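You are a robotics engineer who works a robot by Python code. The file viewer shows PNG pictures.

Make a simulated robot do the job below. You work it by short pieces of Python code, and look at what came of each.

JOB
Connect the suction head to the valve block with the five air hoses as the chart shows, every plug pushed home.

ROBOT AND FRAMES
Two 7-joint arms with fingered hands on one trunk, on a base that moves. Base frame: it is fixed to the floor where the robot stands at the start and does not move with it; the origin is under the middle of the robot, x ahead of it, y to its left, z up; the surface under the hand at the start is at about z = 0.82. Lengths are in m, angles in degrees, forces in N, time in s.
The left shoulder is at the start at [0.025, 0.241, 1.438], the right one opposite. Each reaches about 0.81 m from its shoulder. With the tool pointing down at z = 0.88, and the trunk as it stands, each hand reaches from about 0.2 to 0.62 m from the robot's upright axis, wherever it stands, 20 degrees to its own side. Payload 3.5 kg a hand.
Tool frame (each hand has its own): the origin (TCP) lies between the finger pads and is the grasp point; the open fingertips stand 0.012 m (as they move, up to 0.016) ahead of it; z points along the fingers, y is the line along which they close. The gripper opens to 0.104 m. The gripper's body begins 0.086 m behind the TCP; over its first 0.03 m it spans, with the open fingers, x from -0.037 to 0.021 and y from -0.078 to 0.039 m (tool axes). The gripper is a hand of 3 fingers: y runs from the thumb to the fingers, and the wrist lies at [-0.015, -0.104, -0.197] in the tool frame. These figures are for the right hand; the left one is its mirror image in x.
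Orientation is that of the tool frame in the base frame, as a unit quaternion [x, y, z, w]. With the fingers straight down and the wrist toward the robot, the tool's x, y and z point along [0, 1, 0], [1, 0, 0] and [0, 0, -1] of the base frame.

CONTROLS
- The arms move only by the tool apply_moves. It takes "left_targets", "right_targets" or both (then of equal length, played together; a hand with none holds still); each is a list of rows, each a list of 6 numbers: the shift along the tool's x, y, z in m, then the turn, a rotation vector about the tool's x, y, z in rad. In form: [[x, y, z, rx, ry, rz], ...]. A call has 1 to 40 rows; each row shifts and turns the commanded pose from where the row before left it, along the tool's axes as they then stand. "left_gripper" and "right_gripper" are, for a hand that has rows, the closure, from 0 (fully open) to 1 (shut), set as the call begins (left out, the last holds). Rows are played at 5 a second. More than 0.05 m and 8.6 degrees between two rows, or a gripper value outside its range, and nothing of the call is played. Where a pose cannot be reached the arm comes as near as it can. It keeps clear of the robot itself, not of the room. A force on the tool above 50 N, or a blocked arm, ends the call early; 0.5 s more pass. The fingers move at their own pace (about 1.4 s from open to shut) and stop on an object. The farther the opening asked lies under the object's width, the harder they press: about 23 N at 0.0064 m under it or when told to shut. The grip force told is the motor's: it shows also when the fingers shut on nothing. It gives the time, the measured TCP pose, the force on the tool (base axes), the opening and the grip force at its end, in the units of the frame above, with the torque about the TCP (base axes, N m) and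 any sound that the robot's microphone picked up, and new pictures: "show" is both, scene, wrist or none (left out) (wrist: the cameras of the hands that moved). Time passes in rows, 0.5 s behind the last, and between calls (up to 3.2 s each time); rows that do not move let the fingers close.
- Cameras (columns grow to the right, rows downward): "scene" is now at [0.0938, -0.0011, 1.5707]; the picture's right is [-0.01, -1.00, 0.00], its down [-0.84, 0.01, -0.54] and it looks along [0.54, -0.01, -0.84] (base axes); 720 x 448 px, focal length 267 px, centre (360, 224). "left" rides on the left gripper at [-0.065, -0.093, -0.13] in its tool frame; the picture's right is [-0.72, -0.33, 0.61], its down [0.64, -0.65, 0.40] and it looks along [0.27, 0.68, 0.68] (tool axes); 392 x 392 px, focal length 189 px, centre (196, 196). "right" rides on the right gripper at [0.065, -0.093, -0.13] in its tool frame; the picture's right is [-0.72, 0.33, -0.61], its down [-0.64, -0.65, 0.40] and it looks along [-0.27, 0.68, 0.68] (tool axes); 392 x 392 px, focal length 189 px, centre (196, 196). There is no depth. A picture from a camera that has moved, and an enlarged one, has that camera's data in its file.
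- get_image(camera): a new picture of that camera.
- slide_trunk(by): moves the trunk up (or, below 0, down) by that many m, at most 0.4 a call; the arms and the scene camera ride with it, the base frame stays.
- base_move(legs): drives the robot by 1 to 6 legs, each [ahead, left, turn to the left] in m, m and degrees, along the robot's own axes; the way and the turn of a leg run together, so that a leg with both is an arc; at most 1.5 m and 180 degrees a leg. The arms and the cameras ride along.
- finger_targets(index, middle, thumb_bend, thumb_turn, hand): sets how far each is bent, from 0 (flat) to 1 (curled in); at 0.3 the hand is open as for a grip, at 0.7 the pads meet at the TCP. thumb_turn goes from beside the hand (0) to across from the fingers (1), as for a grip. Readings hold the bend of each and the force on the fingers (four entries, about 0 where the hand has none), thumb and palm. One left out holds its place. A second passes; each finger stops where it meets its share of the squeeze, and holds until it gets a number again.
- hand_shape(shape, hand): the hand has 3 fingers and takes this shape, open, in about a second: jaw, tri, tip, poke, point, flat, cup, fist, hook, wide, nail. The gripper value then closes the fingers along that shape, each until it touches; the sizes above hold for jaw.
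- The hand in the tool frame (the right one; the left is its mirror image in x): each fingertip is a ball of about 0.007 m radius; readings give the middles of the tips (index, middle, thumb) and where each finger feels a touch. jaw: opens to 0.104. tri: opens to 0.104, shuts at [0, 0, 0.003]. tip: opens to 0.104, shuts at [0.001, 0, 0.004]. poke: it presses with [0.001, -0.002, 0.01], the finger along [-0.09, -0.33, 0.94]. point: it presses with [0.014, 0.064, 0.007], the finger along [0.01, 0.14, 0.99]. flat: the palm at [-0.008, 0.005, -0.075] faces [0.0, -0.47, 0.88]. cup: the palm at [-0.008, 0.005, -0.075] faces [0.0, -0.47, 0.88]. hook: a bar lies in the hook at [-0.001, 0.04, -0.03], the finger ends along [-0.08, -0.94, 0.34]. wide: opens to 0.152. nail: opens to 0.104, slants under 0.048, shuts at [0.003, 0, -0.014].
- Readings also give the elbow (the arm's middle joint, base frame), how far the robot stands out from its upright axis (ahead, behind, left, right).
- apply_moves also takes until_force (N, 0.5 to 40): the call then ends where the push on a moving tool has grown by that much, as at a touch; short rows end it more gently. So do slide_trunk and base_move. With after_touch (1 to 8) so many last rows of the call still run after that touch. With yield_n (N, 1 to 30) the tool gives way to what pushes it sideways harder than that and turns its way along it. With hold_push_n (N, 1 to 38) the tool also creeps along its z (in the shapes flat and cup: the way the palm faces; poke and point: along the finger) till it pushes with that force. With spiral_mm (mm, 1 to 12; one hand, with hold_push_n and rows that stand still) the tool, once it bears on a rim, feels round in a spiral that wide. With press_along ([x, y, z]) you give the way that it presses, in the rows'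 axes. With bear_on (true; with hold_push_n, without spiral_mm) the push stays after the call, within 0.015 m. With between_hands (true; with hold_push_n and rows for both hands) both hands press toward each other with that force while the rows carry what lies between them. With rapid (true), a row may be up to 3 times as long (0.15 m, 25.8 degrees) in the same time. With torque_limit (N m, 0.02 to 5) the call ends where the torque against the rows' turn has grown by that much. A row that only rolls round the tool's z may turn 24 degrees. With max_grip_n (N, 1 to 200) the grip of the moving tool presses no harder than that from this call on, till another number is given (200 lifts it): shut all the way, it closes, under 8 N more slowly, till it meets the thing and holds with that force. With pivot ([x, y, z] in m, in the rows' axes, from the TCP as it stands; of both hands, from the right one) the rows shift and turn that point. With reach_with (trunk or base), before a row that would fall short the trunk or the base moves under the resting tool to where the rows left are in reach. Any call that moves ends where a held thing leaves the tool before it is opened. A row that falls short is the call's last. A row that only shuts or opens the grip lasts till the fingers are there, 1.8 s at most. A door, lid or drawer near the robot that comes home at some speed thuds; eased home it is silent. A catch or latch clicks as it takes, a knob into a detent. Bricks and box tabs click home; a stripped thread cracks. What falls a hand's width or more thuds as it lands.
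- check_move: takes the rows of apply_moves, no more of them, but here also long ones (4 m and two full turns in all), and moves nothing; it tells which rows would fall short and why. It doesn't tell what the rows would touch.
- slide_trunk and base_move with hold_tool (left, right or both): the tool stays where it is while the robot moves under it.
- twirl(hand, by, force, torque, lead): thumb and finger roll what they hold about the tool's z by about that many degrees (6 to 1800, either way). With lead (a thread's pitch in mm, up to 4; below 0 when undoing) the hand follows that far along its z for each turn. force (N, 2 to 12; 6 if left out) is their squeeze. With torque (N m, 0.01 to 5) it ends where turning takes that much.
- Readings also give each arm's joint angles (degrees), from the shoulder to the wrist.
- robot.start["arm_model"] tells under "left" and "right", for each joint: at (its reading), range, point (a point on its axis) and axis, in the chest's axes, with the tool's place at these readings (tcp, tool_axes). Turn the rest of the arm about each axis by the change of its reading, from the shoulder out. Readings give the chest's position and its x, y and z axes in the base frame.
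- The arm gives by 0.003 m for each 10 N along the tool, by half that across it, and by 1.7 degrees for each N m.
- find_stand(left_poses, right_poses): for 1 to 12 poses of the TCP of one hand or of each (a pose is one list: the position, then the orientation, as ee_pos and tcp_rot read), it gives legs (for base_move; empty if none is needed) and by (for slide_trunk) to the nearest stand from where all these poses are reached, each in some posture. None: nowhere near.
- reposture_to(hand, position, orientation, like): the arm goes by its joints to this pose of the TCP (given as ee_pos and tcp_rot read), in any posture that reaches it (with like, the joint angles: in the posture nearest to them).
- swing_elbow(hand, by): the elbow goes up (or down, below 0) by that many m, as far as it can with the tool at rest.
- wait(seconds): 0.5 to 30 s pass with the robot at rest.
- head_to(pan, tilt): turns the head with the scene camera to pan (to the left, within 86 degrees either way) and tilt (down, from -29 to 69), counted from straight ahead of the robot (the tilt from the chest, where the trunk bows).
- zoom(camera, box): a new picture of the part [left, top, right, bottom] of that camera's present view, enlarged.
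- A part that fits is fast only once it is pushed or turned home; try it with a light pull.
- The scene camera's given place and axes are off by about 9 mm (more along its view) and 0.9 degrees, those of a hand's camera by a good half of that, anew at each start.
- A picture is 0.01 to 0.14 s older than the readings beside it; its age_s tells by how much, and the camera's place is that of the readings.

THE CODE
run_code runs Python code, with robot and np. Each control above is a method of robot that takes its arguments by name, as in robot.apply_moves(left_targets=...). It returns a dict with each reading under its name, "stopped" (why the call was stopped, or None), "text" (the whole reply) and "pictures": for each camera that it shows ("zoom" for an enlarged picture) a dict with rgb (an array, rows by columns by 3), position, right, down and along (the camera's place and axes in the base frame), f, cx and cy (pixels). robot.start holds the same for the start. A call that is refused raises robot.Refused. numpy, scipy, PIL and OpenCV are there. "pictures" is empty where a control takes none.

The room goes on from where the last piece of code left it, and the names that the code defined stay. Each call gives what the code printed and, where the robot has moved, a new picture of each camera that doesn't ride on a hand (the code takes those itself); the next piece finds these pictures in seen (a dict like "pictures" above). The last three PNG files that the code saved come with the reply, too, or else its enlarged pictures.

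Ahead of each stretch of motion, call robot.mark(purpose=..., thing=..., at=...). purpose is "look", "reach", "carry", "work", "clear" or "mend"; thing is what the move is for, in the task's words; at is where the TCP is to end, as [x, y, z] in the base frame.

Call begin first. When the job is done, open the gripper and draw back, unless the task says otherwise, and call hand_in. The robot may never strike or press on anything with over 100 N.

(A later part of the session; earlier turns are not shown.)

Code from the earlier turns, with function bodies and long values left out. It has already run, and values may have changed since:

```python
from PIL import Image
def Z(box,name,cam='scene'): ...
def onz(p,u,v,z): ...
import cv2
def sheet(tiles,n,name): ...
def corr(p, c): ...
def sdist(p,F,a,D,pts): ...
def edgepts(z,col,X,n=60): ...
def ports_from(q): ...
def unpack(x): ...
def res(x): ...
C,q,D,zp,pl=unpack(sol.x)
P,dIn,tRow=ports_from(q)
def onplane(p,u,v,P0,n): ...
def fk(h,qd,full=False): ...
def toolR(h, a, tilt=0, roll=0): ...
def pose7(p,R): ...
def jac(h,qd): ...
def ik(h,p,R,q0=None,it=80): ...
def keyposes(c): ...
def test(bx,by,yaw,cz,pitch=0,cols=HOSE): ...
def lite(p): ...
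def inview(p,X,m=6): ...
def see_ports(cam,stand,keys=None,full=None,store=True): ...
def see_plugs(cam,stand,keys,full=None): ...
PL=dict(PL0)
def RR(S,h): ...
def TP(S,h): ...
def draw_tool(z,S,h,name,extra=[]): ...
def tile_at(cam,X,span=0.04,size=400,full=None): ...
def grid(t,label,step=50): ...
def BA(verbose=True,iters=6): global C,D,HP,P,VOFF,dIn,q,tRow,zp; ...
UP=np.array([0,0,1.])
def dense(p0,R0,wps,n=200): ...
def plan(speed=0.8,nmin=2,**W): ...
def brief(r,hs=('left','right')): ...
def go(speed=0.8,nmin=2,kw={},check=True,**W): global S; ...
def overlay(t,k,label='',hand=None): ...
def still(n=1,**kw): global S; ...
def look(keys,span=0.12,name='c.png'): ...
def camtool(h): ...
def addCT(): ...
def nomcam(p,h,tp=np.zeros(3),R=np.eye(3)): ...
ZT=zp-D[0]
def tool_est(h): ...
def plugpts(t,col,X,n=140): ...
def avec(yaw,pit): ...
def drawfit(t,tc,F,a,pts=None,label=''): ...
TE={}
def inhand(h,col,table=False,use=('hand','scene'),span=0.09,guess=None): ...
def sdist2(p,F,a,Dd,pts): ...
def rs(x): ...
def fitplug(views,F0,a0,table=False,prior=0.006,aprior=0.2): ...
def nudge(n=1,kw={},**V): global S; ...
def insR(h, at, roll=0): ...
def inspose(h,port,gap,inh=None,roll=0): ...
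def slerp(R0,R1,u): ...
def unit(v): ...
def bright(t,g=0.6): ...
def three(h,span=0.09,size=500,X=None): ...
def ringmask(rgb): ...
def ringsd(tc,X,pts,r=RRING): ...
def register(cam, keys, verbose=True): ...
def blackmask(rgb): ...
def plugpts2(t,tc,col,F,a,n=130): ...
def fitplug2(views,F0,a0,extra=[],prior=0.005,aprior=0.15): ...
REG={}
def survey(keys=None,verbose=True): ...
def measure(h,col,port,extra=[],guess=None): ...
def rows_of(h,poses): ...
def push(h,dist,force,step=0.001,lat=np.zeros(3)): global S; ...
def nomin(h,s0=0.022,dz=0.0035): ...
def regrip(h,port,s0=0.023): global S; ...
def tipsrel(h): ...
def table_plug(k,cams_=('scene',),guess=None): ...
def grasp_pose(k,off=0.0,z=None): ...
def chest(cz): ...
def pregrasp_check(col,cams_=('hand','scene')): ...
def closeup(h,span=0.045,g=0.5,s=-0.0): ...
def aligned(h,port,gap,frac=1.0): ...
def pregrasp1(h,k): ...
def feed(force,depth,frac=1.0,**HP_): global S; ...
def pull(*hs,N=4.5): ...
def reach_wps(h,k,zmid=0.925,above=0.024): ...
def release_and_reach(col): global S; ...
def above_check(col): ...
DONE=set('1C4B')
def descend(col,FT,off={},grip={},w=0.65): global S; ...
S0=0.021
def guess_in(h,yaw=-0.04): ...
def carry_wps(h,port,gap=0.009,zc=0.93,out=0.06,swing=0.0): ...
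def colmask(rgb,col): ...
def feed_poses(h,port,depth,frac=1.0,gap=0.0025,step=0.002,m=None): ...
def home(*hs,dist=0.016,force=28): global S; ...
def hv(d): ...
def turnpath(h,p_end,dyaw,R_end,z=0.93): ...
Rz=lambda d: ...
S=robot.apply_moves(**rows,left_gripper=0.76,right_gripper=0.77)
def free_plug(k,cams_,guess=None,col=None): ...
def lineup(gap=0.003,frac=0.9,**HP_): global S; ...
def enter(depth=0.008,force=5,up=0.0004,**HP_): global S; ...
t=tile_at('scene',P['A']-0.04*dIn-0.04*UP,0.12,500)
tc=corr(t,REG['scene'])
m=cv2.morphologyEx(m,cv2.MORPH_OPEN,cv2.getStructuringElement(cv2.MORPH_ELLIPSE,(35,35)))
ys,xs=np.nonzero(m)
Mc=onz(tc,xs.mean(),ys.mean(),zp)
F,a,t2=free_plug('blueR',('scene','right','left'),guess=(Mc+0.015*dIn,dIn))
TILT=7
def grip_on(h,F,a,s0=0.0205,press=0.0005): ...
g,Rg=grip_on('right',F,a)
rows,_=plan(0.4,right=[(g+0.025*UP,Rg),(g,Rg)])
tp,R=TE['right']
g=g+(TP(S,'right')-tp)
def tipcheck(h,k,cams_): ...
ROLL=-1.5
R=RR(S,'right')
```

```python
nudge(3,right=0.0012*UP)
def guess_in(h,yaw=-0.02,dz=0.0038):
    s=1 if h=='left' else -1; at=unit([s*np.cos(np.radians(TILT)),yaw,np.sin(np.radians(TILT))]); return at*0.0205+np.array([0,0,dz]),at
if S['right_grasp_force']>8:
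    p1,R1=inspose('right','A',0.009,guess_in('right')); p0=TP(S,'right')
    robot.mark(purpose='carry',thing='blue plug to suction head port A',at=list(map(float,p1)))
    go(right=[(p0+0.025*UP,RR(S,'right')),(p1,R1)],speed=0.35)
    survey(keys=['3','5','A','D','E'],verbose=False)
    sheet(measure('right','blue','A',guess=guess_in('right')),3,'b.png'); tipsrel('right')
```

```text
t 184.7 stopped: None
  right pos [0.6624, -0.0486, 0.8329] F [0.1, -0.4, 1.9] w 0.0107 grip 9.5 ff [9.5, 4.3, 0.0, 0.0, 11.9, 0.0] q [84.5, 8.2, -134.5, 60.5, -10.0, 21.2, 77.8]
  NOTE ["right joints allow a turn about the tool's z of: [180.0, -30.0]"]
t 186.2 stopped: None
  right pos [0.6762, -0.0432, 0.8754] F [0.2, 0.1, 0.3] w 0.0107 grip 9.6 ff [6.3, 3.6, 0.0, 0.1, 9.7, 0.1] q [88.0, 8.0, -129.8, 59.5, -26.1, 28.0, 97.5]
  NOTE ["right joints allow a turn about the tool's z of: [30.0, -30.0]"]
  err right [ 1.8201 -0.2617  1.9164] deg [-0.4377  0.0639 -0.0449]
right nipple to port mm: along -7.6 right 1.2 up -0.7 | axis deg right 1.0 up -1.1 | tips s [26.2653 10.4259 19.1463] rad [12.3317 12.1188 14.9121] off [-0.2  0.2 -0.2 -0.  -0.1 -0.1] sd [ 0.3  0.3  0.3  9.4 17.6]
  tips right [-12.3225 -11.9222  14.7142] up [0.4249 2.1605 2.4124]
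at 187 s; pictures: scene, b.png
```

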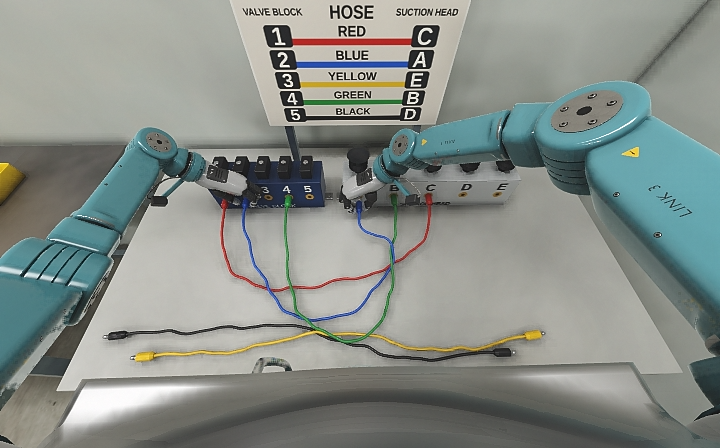

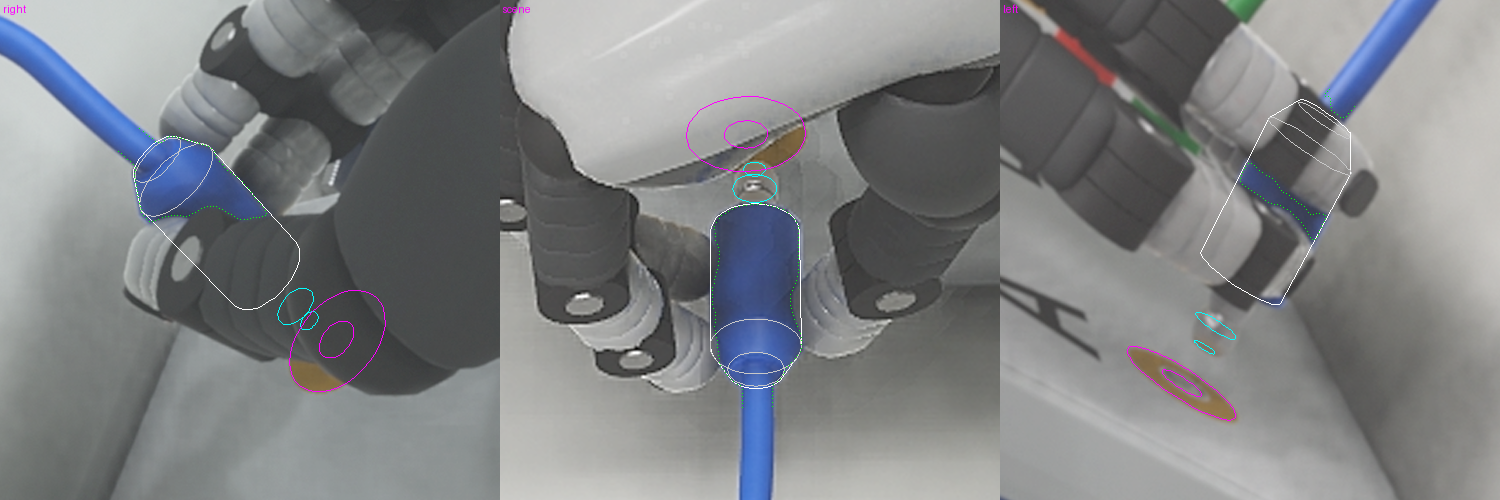

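```python
p0,R=TP(S,'right'),RR(S,'right'); print(robot.check_move(right_targets=rows_of('right',[(p0+dIn*0.004*(i+1),R) for i in range(9)]))['text'][:150])
robot.mark(purpose='work',thing='blue plug into suction head port A',at=list(map(float,TP(S,'right')+0.022*dIn)))
enter(right='A',up=0.0008)
survey(keys=['3','5','A','D','E'],verbose=False)
sheet(measure('right','blue','A'),3,'b.png'); tipsrel('right')
```

```text
every row is in reach
right fingertips at the last pose, as now bent (base frame): [[0.704, -0.026, 0.869], [0.721, -0.025, 0.871], [0.714, -0.052, 0.
t 189.0 stopped: None
  right pos [0.6879, -0.0382, 0.8762] F [-4.9, -0.8, 0.2] w 0.0102 grip 14.5 ff [9.2, 4.9, 0.0, 0.0, 13.4, 0.0] q [84.9, 7.5, -123.7, 53.4, -33.0, 33.3, 99.7]
  NOTE ["right joints allow a turn about the tool's z of: [30.0, -20.0]"]
right nipple to port mm: along 4.9 right -0.8 up 0.2 | axis deg right 0.7 up -0.6 | tips s [27.4033 10.4225 19.2036] rad [12.2362 12.8576 14.2496] off [-0.2  0.2 -0.3 -0.1 -0.1 -0.1] sd [ 0.3  0.3  0.3  9.4 17.9]
  tips right [-12.2294 -12.6359  13.9807] up [0.3758 2.37   2.7509]
at 189 s; pictures: scene, b.png
```

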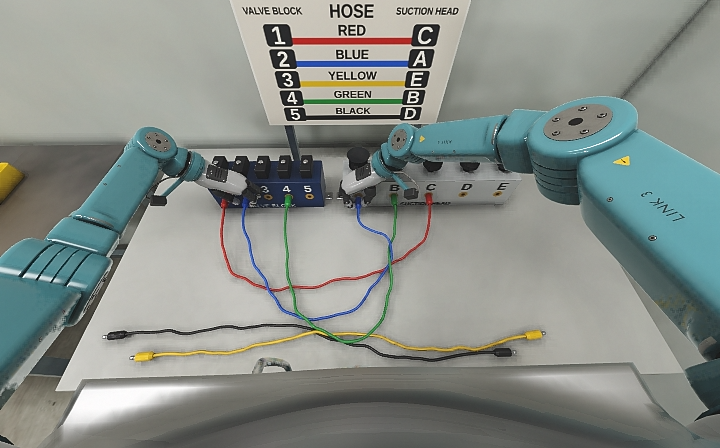

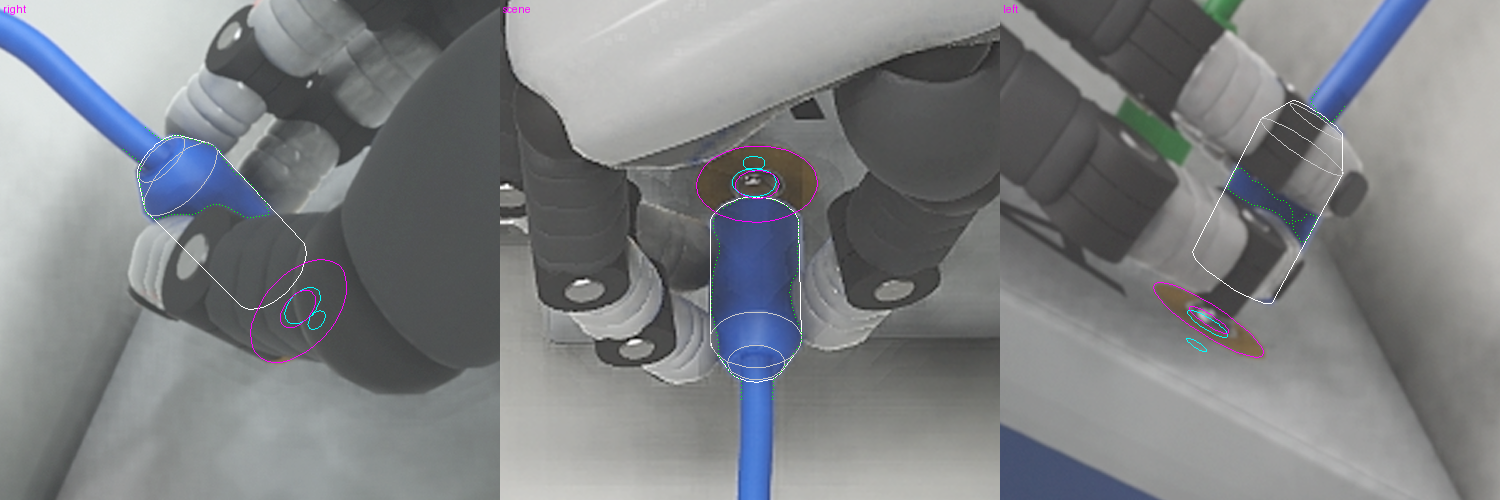

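```python
push('right',0.004,6,step=0.001,lat=0.0013*tRow)
survey(keys=['3','5','A','D','E'],verbose=False)
sheet(measure('right','blue','A'),3,'b.png'); tipsrel('right')
```

```text
t 190.1 stopped: None
  right pos [0.6914, -0.0384, 0.8739] F [-5.3, -0.5, 0.4] w 0.0104 grip 13.9 ff [9.2, 5.2, 0.0, 0.0, 13.9, 0.0] q [84.4, 7.1, -123.2, 51.7, -32.8, 34.4, 99.0]
  NOTE ["right joints allow a turn about the tool's z of: [30.0, -20.0]"]
  moved mm 3.440027024944695 force along -5.318671631210756
right nipple to port mm: along 8.0 right -0.8 up -0.2 | axis deg right -0.7 up -1.2 | tips s [26.8215  9.8649 19.2914] rad [12.7208 13.1459 13.7993] off [-0.1  0.3 -0.3  0.1 -0.1 -0.2] sd [ 0.3  0.3  0.3  9.3 18.1]
  tips right [-12.6787 -12.8773  13.7272] up [-1.0199  2.6419  1.3953]
at 190 s; pictures: scene, b.png
```

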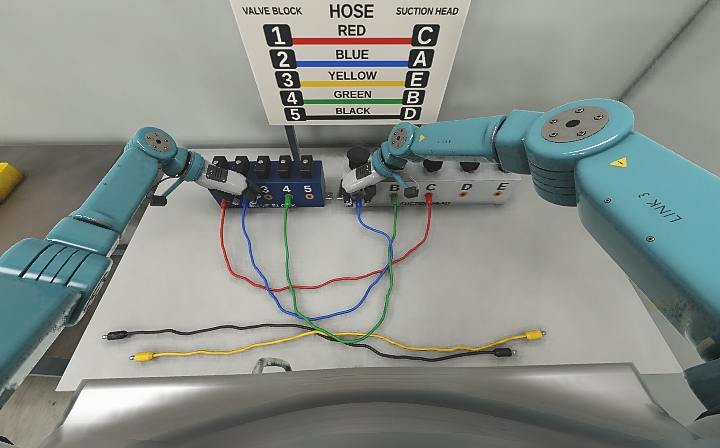

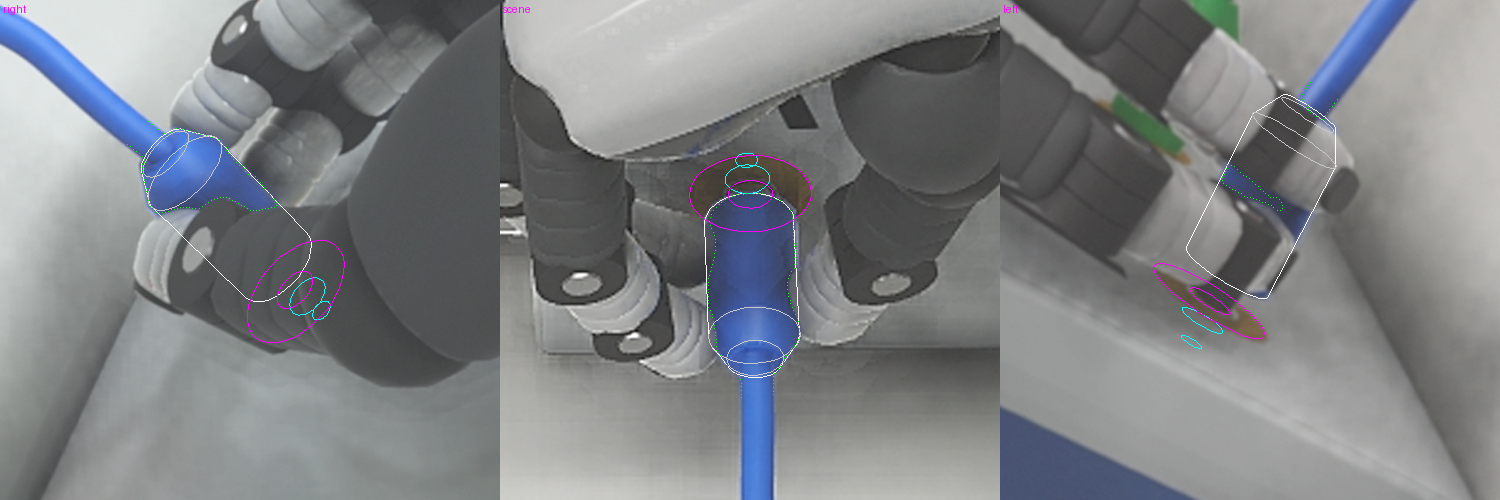

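```python
PORT=dict(left='2',right='A')
home('right',dist=0.013)
survey(keys=['3','5','A','D','E'],verbose=False)
sheet(measure('right','blue','A'),3,'b.png'); tipsrel('right')
```

```text
t 191.8 stopped: None
  right pos [0.7015, -0.0371, 0.876] F [-15.8, -2.8, 0.6] w 0.0086 grip 23.4 ff [15.6, 9.7, 0.0, 0.1, 23.7, 0.0] q [82.5, 5.0, -121.4, 44.9, -32.0, 38.9, 96.3]
  NOTE ["right joints allow a turn about the tool's z of: [30.0, -10.0]", 'heard: snap']
  right moved 10.2 force along -16.0 right 0.6 up 0.6 [-0.01, -0.03, 0.08]
right nipple to port mm: along 14.4 right -0.6 up -0.2 | axis deg right -0.8 up -1.0 | tips s [23.6232  6.5813 18.8973] rad [12.5743 12.5628 12.6702] off [-0.2  0.1 -0.1 -0.2  0.1 -0.1] sd [ 0.3  0.3  0.3  9.3 15.9]
  tips right [-12.5639 -12.2291  12.3531] up [0.4869 2.8743 2.8085]
at 192 s; pictures: scene, b.png
```

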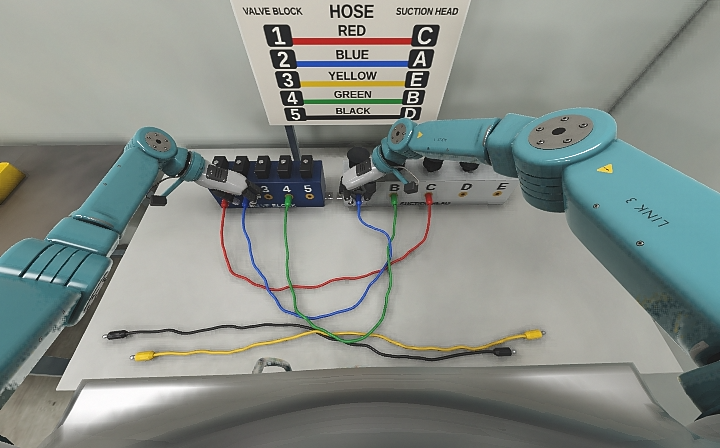

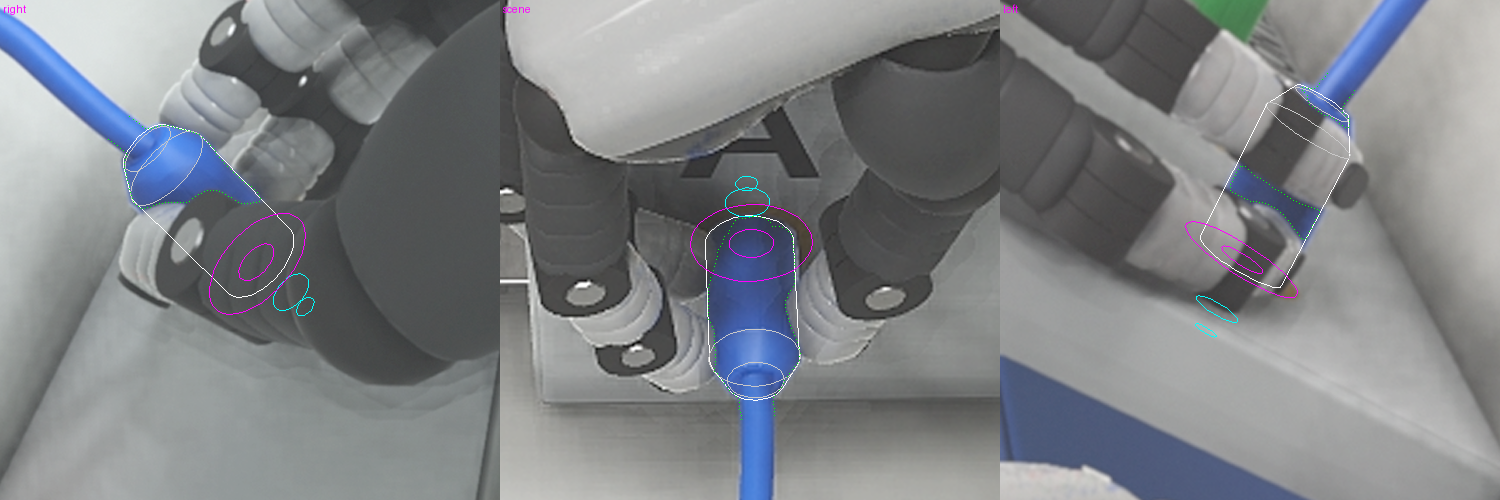

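```python
robot.mark(purpose='work',thing='light pull on the blue plug in port A',at=list(map(float,TP(S,'right')-0.006*dIn)))
pull('right',N=6.5); DONE.add('A')
survey(keys=['3','5','D','E'],verbose=False)
tl=measure('right','blue','A')
tl+=table_plug('yellowL')+table_plug('yellowR'); sheet(tl,3,'b.png')
zz=Z([230,270,450,400],'a.png'); print(S['chest position'],S['right_elbow'])
def grasp_pose(k,off=0.0,z=None):
    h='left' if k[-1]=='L' else 'right'; F,a=PL[k]; R=toolR(h,a,TILT,ROLL); g=F-S0*a-off*R[:,1]; g[2]=z; return g,R
S0=0.0205
Wl,Wr=reach_wps('left','yellowL'),reach_wps('right','yellowR')
rows,poses=plan(0.85,left=Wl,right=Wr); print(robot.check_move(**rows)['text'])
```

```text
t 193.1 stopped: None
  right pos [0.6977, -0.0406, 0.8744] F [2.4, 1.9, -1.2] w 0.0079 grip 23.2 ff [11.8, 9.9, 0.0, 0.0, 21.0, 0.0] q [84.2, 7.1, -122.8, 50.8, -32.9, 34.6, 98.5]
  NOTE ["right joints allow a turn about the tool's z of: [30.0, -20.0]"]
  right pull N 2.6
right nipple to port mm: along 13.7 right -0.7 up -0.9 | axis deg right -3.1 up -2.1 | tips s [27.9285  8.9875 19.3032] rad [10.3315 11.2392 13.0225] off [-0.1 -0.   0.  -0.  -0.   0. ] sd [ 0.4  0.3  0.3  9.4 17.5]
yellowL F [0.2847 0.3623 0.8286] yaw 101.8 moved [-5.3787  6.3592  0.1319]
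yellowR F [ 0.4229 -0.4603  0.8287] yaw -74.5 moved [2.7071 3.1002 0.1615]
[0.1829, -0.1024, 1.2858] [0.5312, -0.3089, 1.2157]
every row is in reach
left fingertips at the last pose, as now bent (base frame): [[0.309, 0.34, 0.853], [0.306, 0.357, 0.855], [0.268, 0.338, 0.854]]
right fingertips at the last pose, as now bent (base frame): [[0.424, -0.429, 0.854], [0.432, -0.449, 0.856], [0.405, -0.446, 0.855]]
at 193 s; pictures: scene, b.png, a.png
```

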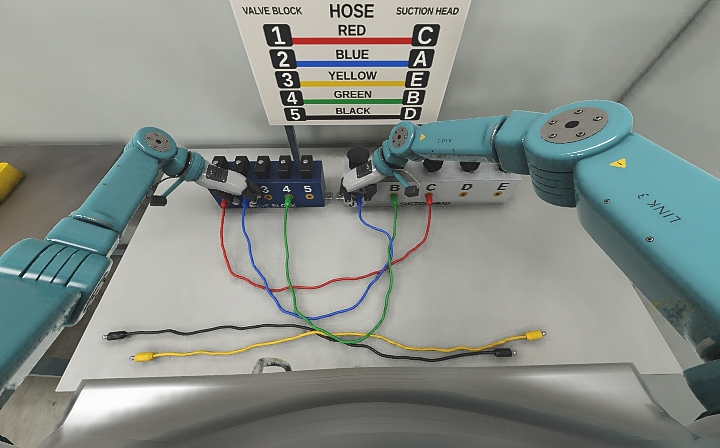

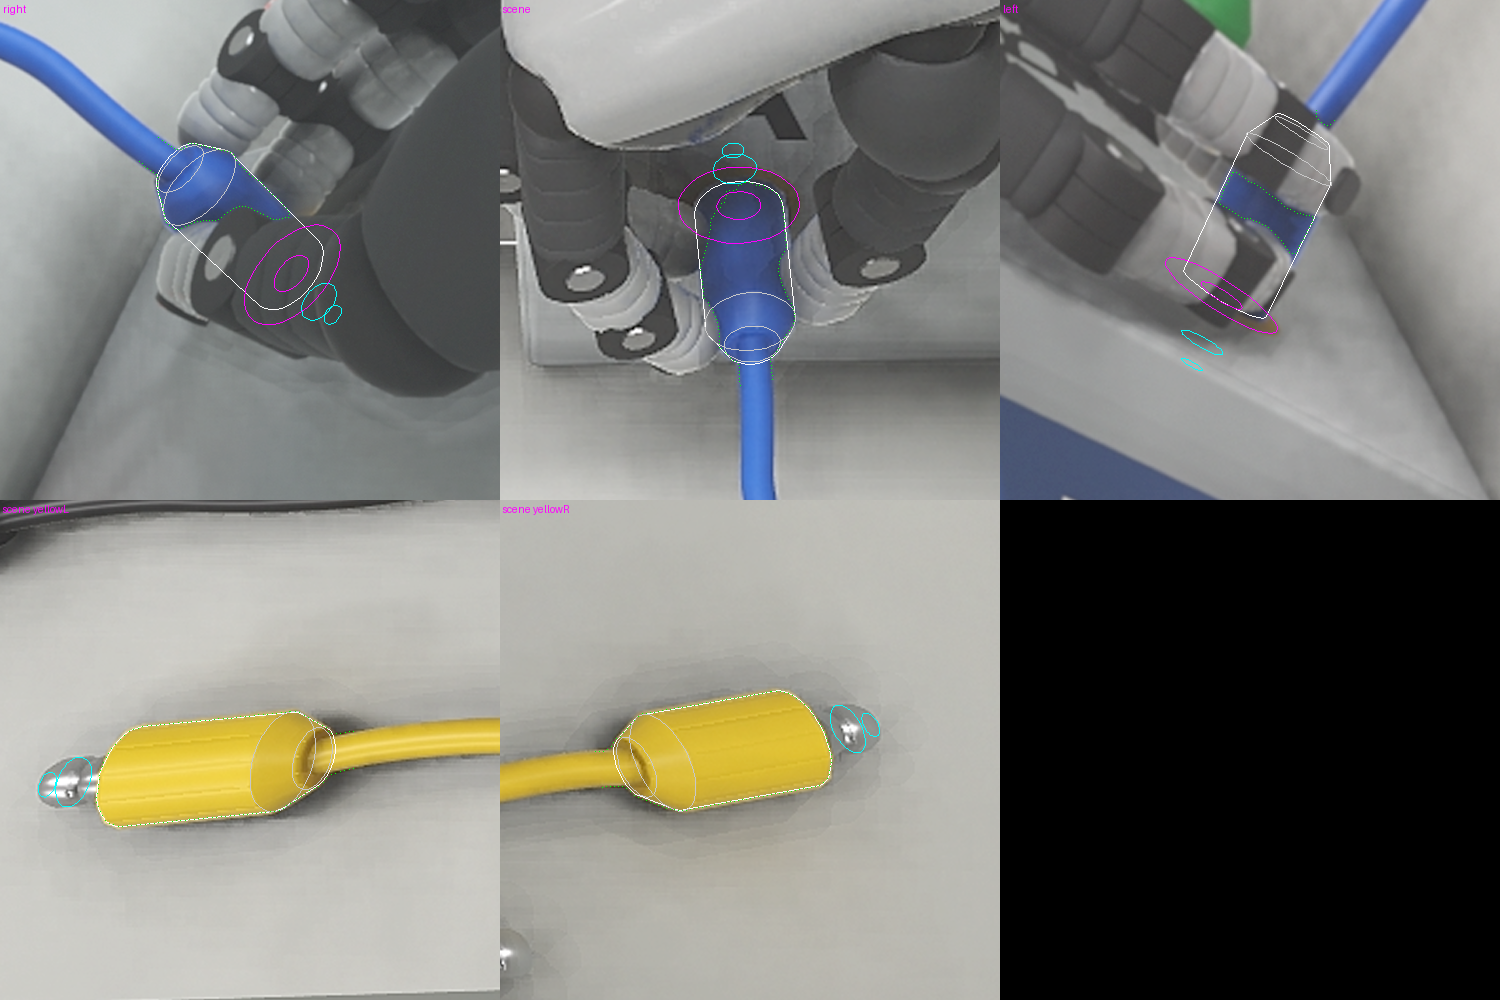

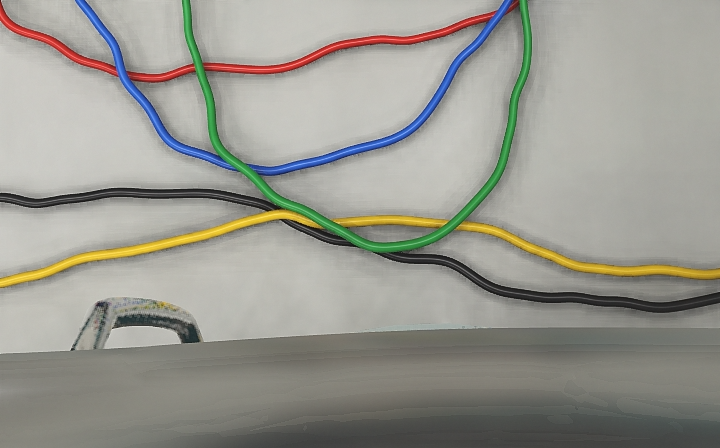

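```python
nudge(2,right=-0.003*dIn-0.0008*tRow); print('pull N',np.array(S['right_wrist_force'])@dIn)
survey(keys=['3','5','D','E'],verbose=False); _=measure('right','blue','A')
def carry_high(h,port,p0,R0,gap=0.009,zc=0.965,back=0.025,roll=0):
    p1,R1=inspose(h,port,gap,guess_in(h),roll); pa=p1-0.09*dIn
    def mix(ud,ut,z):
        v=pa-p0; p=p0+ud*(v@dIn)*dIn+ut*(v@tRow)*tRow; p[2]=z; return p
    return [(p0+0.028*UP-back*dIn,R0),(mix(0.25,0.15,zc-0.015),slerp(R0,R1,0.1)),(mix(0.8,0.45,zc),slerp(R0,R1,0.45)),(mix(1.08,0.95,p1[2]+0.05),slerp(R0,R1,0.93)),(p1-0.02*dIn+0.005*UP,R1),(p1,R1)]
def longrows(h,W): return rows_of(h,W)
for roll in(0,8,15):
  rows={}
  for h,k,port in(('left','yellowL','3'),('right','yellowR','E')):
    W=reach_wps(h,k); g,R=grasp_pose(k,0,ZT+0.012); W+=[(g,R)]+carry_high(h,port,g,R,roll=roll if h=='right' else 0); W+=[(W[-1][0]+0.034*dIn,W[-1][1])]
    rows[h+'_targets']=longrows(h,W)
  print(roll,robot.check_move(**rows)['text'][:420])
```

```text
t 194.0 stopped: None
  right pos [0.6926, -0.039, 0.8756] F [0.3, 0.7, -2.4] w 0.006 grip 22.4 ff [12.1, 7.6, 0.0, 0.0, 16.6, 0.0] q [84.6, 7.5, -123.3, 52.5, -33.1, 33.8, 99.2]
  NOTE ["right joints allow a turn about the tool's z of: [30.0, -20.0]"]
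pull N 0.39265821549327073
right nipple to port mm: along 14.1 right -0.4 up -0.5 | axis deg right -0.5 up 0.1 | tips s [32.1393 12.9623 20.9919] rad [ 9.4917 13.1553 14.1797] off [-0.1 -0.1  0.  -0.2  0.   0. ] sd [ 0.4  0.3  0.3 11.3 22.9]
0 left hand would fall short: row 7 (row 7: joint 4 at its end (1 is at the shoulder); short by 0.011 m and 1.0 degrees; another posture of the arm reaches the last pose; with reach_with the robot looks for a place from which the rows are in reach)
right hand would fall short: row 12 (row 12: the arm is stretched; short by 0.022 m and 0.0 degrees; the last pose is in reach with the trunk moved by -0.15 m; with reach_wi
8 left hand would fall short: row 7 (row 7: joint 4 at its end (1 is at the shoulder); short by 0.011 m and 1.0 degrees; another posture of the arm reaches the last pose; with reach_with the robot looks for a place from which the rows are in reach)
left fingertips at the last pose, as now bent (base frame): [[0.673, 0.18, 0.869], [0.689, 0.181, 0.871], [0.674, 0.221, 0.871]]
right fingertips at the last pose, as now be
15 left hand would fall short: row 7 (row 7: joint 4 at its end (1 is at the shoulder); short by 0.011 m and 1.0 degrees; another posture of the arm reaches the last pose; with reach_with the robot looks for a place from which the rows are in reach)
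right hand would fall short: row 7 (row 7: joint 4 at its end (1 is at the shoulder); short by 0.011 m and 1.0 degrees; another posture of the arm reaches the last pose; wit
at 194 s; pictures: scene, 1854_zoom.png, 1856_zoom.png, 1858_zoom.png
```

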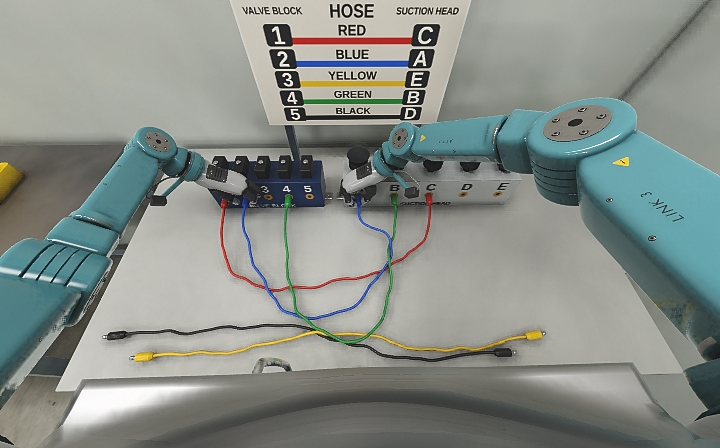

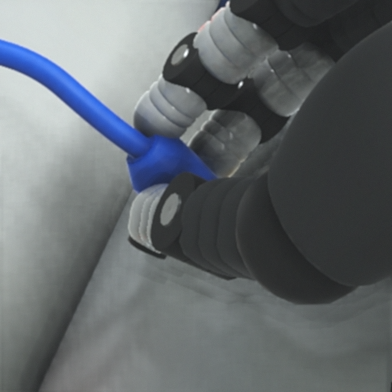

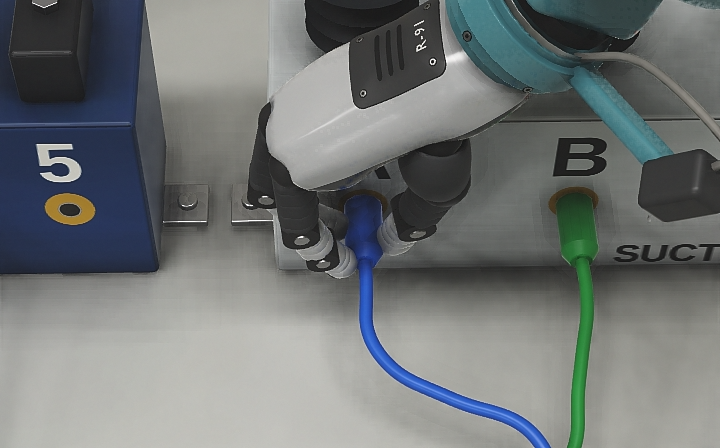

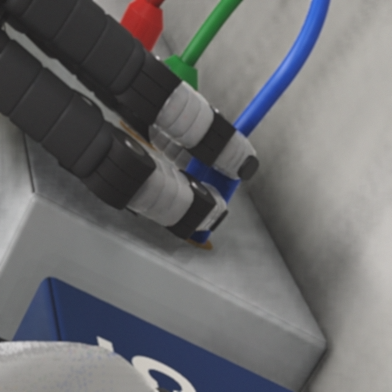

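```python
def release_and_reach(col,grips=dict(left_gripper=0.74,right_gripper=0.74)):
    global S
    Wl,Wr=reach_wps('left',col+'L'),reach_wps('right',col+'R')
    rows,poses=plan(0.85,left=Wl,right=Wr); ck=robot.check_move(**rows)['text']
    if 'every row is in reach' not in ck: print(ck); return
    robot.mark(purpose='clear',thing='plugs in their ports',at=list(map(float,Wr[0][0])))
    still(1,**grips)
    robot.mark(purpose='reach',thing=col+' hose plugs',at=list(map(float,Wl[-1][0])))
    go(left=reach_wps('left',col+'L'),right=reach_wps('right',col+'R'),speed=0.85,check=False)
release_and_reach('yellow',dict(right_gripper=0.75))
print(S['right_elbow'],S['left_elbow'])
if S['stopped'] is None: FT=above_check('yellow')
```

```text
t 195.1 stopped: None
  right pos [0.6926, -0.0386, 0.8759] F [-0.1, -0.4, -0.1] w 0.028 grip 0.0 ff [0.1, 0.1, 0.0, 0.0, 0.0, 0.0] q [84.7, 7.4, -123.3, 52.5, -33.1, 33.8, 99.3]
  NOTE ["right joints allow a turn about the tool's z of: [30.0, -20.0]"]
t 199.8 stopped: None
  left pos [0.2881, 0.3431, 0.8574] F [-0.3, 0.4, -0.3] w 0.0258 grip 0.1 ff [0.0, 0.0, 0.0, 0.0, 0.0, 0.1] q [-55.4, 20.1, 30.6, 132.0, 31.7, -41.5, -3.3]
  right pos [0.4183, -0.4422, 0.8555] F [-0.2, -0.1, 0.3] w 0.027 grip 0.1 ff [0.0, 0.0, 0.1, 0.0, 0.1, 0.1] q [61.6, 93.0, -133.1, 135.0, -34.5, -48.3, 102.7]
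  NOTE ["left joints allow a turn about the tool's z of: [170.0, -30.0]", "right joints allow a turn about the tool's z of: [100.0, -40.0]"]
  err left [-0.7317  0.8789  0.3899] deg [ 0.022  -0.0367  0.0141]
  err right [ 0.8383 -1.6376 -1.5101] deg [ 0.1296 -0.3137 -0.0121]
[0.2711, -0.6381, 1.2653] [-0.0759, 0.2192, 1.1227]
yellowL left - expected mm: axial 0.3 across -0.9 yaw -1.3
yellowL scene - expected mm: axial -0.1 across 0.0 yaw -0.1
yellowR right - expected mm: axial 0.3 across 0.6 yaw 0.3
yellowR scene - expected mm: axial -0.1 across -0.0 yaw 0.1
at 200 s; pictures: scene, c.png
```

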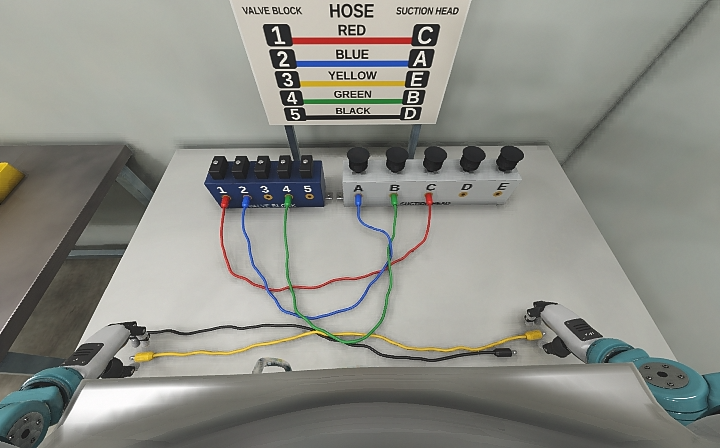

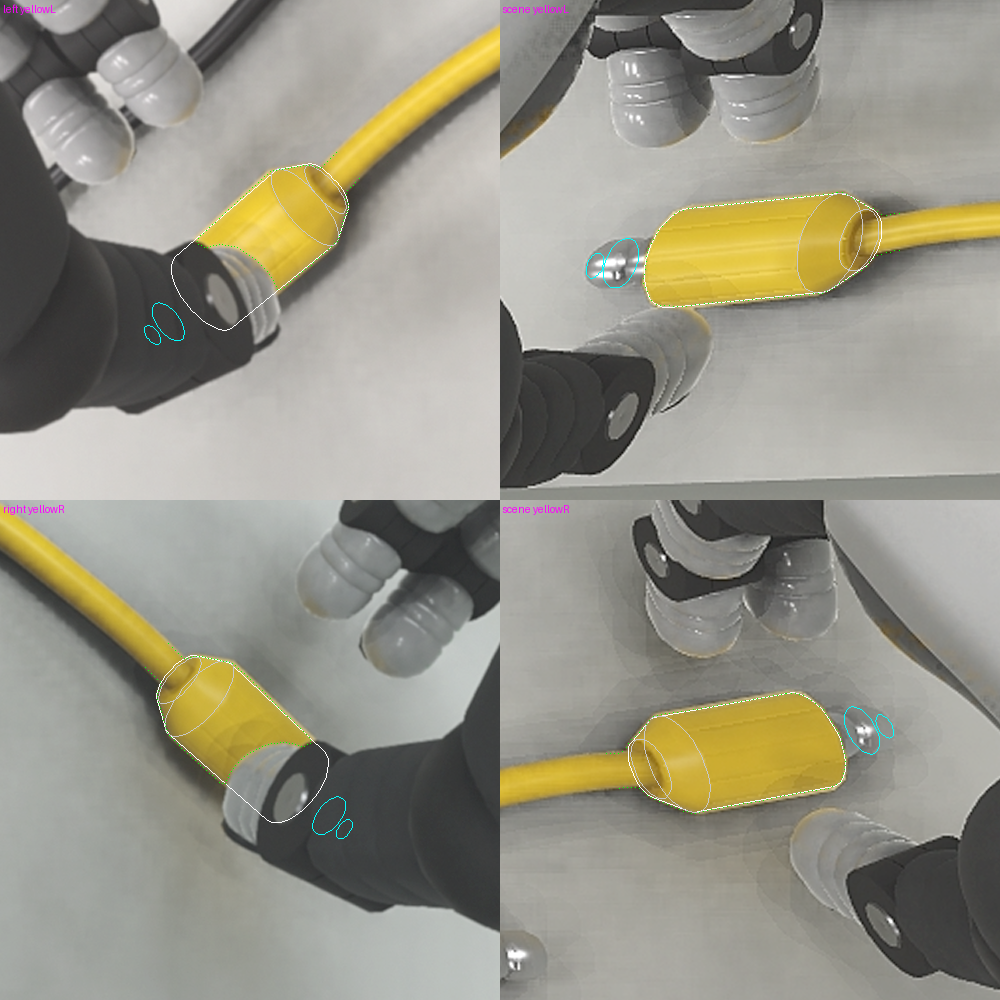

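```python
ROLL=-0.3
def descend(col,FT,off={},grip={},w=0.65):
    global S
    W={}
    for h,s in(('left','L'),('right','R')):
        k=col+s; fs=FT[h]; F,a=PL[k]
        if 'scene' in fs: F,a=fs['scene']
        if h in fs: F=F+w*(fs[h][0]-F); a=unit(a+0.3*(fs[h][1]-a))
        a=unit([a[0],a[1],0]); PL[k]=(F,a)
        g,R=grasp_pose(k,off.get(h,0),ZT+0.0118); tp,Rt=TE[h]; g=g+TP(S,h)-tp; R=R@Rt.T@RR(S,h)
        W[h]=[(g+0.013*UP,R),(g,R)]
    robot.mark(purpose='reach',thing=col+' hose plugs',at=list(map(float,W['left'][-1][0])))
    go(speed=0.2,kw={h+'_gripper':v for h,v in grip.items()},check=False,**W)
    for h,s in(('left','L'),('right','R')):
        TE[h]=tool_est(h); tp,R=TE[h]; F,a=PL[col+s]; t=nomcam(tile_at(h,F-0.012*a,0.09,500),h,tp,R); tc=corr(t,C[h])
        try:
            pts,kk=plugpts2(t,tc,col,F,a); F2,a2,sd=fitplug([(tc,pts,kk)],F,a,table=True,prior=0.002,aprior=0.03)
        except Exception: F2=F
        for Fm in(F,F2):
            rel=tp+np.array(S[h+'_fingertips'])@R.T-Fm; print('  ',h,'tips s',-rel@a*1000,'across',rel@R[:,1]*1000,'up',rel[:,2]*1000)
descend('yellow',FT)
look([('left',None),('right',None)],0.09)
```

```text
t 201.0 stopped: None
  left pos [0.2895, 0.3417, 0.8331] F [-0.2, -0.9, 3.4] w 0.0258 grip 0.1 ff [1.5, 0.1, 0.0, 0.1, 1.3, 0.0] q [-52.8, 20.2, 27.4, 127.5, 30.0, -39.9, -4.5]
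  right pos [0.4193, -0.4392, 0.8326] F [0.2, 0.5, 4.6] w 0.027 grip 0.1 ff [3.2, 0.0, 0.0, 0.0, 0.0, 0.1] q [60.2, 87.5, -133.4, 131.2, -33.5, -50.1, 104.9]
  NOTE ["left joints allow a turn about the tool's z of: [230.0, -30.0]", "right joints allow a turn about the tool's z of: [100.0, -40.0]"]
  err left [ 1.1398 -0.7757  1.308 ] deg [ 0.1518 -0.391  -0.1024]
  err right [1.2873 1.8401 0.6883] deg [-0.1514  0.0047  0.1892]
   left tips s [26.8993 10.1452 21.0605] across [ 19.5406  21.2406 -19.8594] up [-0.4484  1.7691  0.4496]
   left tips s [26.0804  9.3263 20.2416] across [ 18.7247  20.4247 -20.6753] up [-0.457   1.7605  0.4409]
   right tips s [27.6755  9.7054 20.2437] across [ 20.8136  21.2136 -19.4864] up [-0.5156  0.8372  0.7218]
   right tips s [26.7067  8.7365 19.2749] across [ 20.5563  20.9563 -19.7437] up [-0.5066  0.8461  0.7307]
at 201 s; pictures: scene, c.png
```

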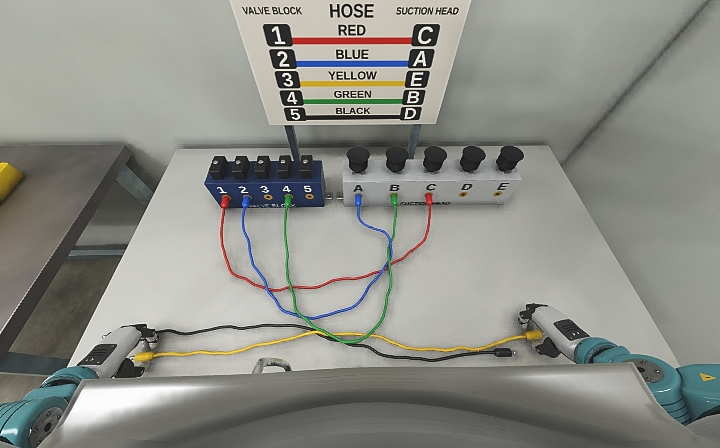

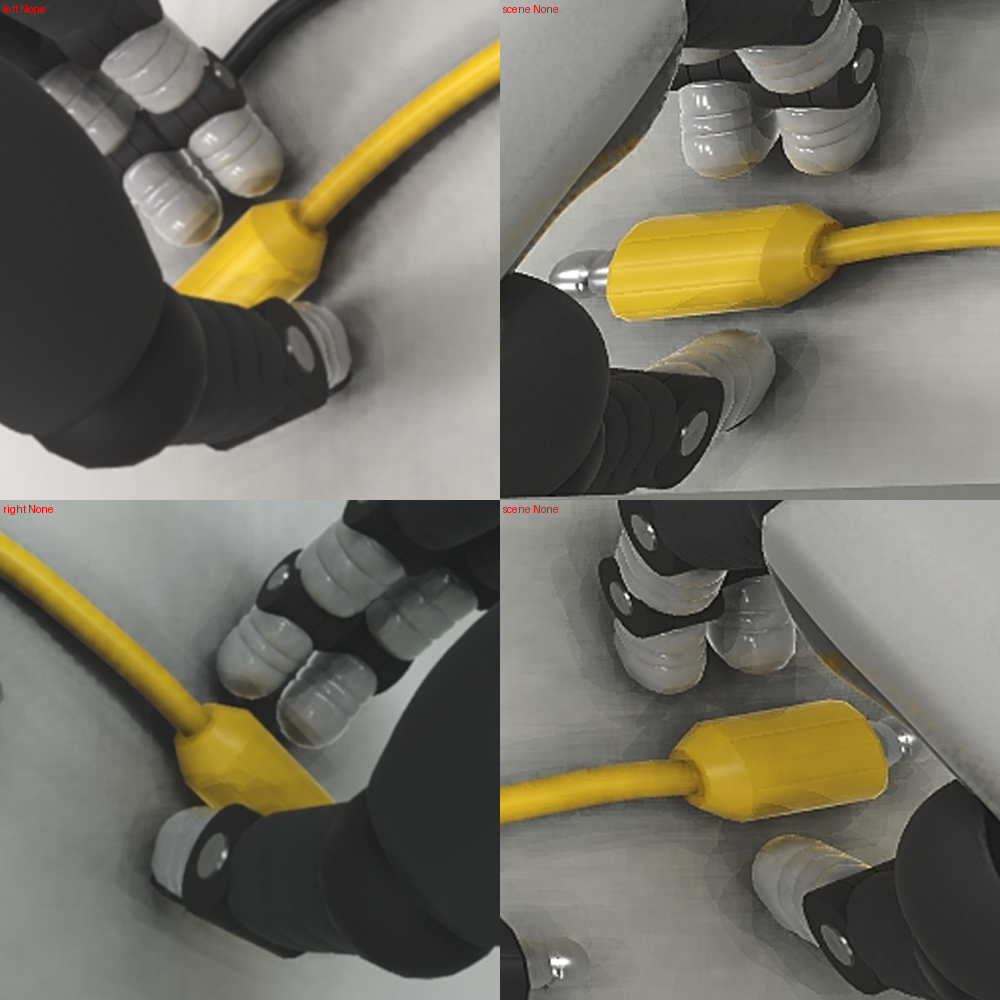

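```python
nudge(left=0.001*PL['yellowL'][1]+0.0004*UP,right=0.0015*PL['yellowR'][1]+0.0005*UP)
still(2,left_gripper=1.0,right_gripper=1.0,max_grip_n=14); print(S['left_fingertips'],S['right_fingertips'])
look([('left',None),('right',None)],0.09)
def carry_a(h,port,zc=0.965,back=0.02):
    p0,R0=TP(S,h),RR(S,h); p1,R1=inspose(h,port,0.009,guess_in(h)); pa=p1-0.07*dIn
    def mix(ud,ut,z):
        v=pa-p0; p=p0+ud*(v@dIn)*dIn+ut*(v@tRow)*tRow; p[2]=z; return p
    return [(p0+0.022*UP-back*dIn,R0),(mix(0.3,0.12,zc-0.035),slerp(R0,R1,0.1)),(mix(0.75,0.45,zc),slerp(R0,R1,0.45)),(mix(1.0,1.0,zc-0.005),R1)]
for back in(0.02,0.01,0):
    rows,ps=plan(0.7,left=carry_a('left','3',back=back),right=carry_a('right','E',back=back)); print(back,robot.check_move(**rows)['text'][:330])
d=np.linalg.norm(ps['left'][0]-ps['right'][0],axis=1); print(d)
```

```text
t 201.8 stopped: None
  left pos [0.2893, 0.342, 0.8336] F [0.5, 0.2, 3.1] w 0.024 grip 0.0 ff [3.5, 0.0, 0.1, 0.1, 0.1, 0.0] q [-52.9, 20.4, 27.5, 127.6, 30.2, -40.0, -4.5]
  right pos [0.4201, -0.4408, 0.8323] F [0.1, 0.6, 2.6] w 0.027 grip 0.0 ff [3.2, 0.1, 0.1, 0.0, 0.0, 0.1] q [60.2, 87.8, -133.3, 131.0, -33.7, -49.5, 105.0]
  NOTE ["left joints allow a turn about the tool's z of: [230.0, -30.0]", "right joints allow a turn about the tool's z of: [100.0, -30.0]"]
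t 203.4 stopped: None
  left pos [0.2888, 0.3442, 0.8329] F [-0.3, 0.3, 1.5] w 0.0118 grip 14.3 ff [10.8, 4.7, 0.0, 0.0, 12.9, 0.1] q [-52.9, 20.5, 27.6, 127.5, 30.3, -40.3, -4.4]
  right pos [0.4206, -0.4412, 0.8324] F [1.0, -0.1, 3.1] w 0.0128 grip 13.8 ff [10.6, 4.4, 0.0, 0.0, 12.1, 0.0] q [60.3, 87.8, -133.2, 131.0, -33.5, -49.5, 104.9]
  NOTE ["left joints allow a turn about the tool's z of: [230.0, -30.0]", "right joints allow a turn about the tool's z of: [100.0, -30.0]"]
[[-0.006, 0.012, 0.0034], [0.0118, 0.0122, 0.004], [-0.0004, -0.0147, 0.004]] [[0.0051, 0.0129, 0.0044], [-0.0108, 0.0134, 0.0041], [0.0, -0.0133, 0.0029]]
0.02 every row is in reach
left fingertips at the last pose, as now bent (base frame): [[0.569, 0.172, 0.955], [0.585, 0.174, 0.957], [0.571, 0.2, 0.957]]
right fingertips at the last pose, as now bent (base frame): [[0.648, -0.416, 0.954], [0.664, -0.413, 0.956], [0.658, -0.441, 0.956]]
0.01 every row is in reach
left fingertips at the last pose, as now bent (base frame): [[0.569, 0.173, 0.955], [0.585, 0.175, 0.957], [0.571, 0.2, 0.957]]
right fingertips at the last pose, as now bent (base frame): [[0.648, -0.416, 0.954], [0.665, -0.413, 0.956], [0.658, -0.441, 0.956]]
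0 every row is in reach
left fingertips at the last pose, as now bent (base frame): [[0.569, 0.172, 0.955], [0.585, 0.174, 0.957], [0.571, 0.2, 0.957]]
right fingertips at the last pose, as now bent (base frame): [[0.648, -0.416, 0.954], [0.665, -0.413, 0.956], [0.658, -0.441, 0.956]]
[0.7964 0.7964 0.7951 0.7902 0.7838 0.7765 0.7688 0.76   0.7501 0.7397 0.7293 0.7194 0.7103 0.701  0.6914 0.6817 0.6716 0.6614 0.6511 0.6405 0.6298
 0.6224 0.6194]
at 203 s; pictures: scene, c.png
```

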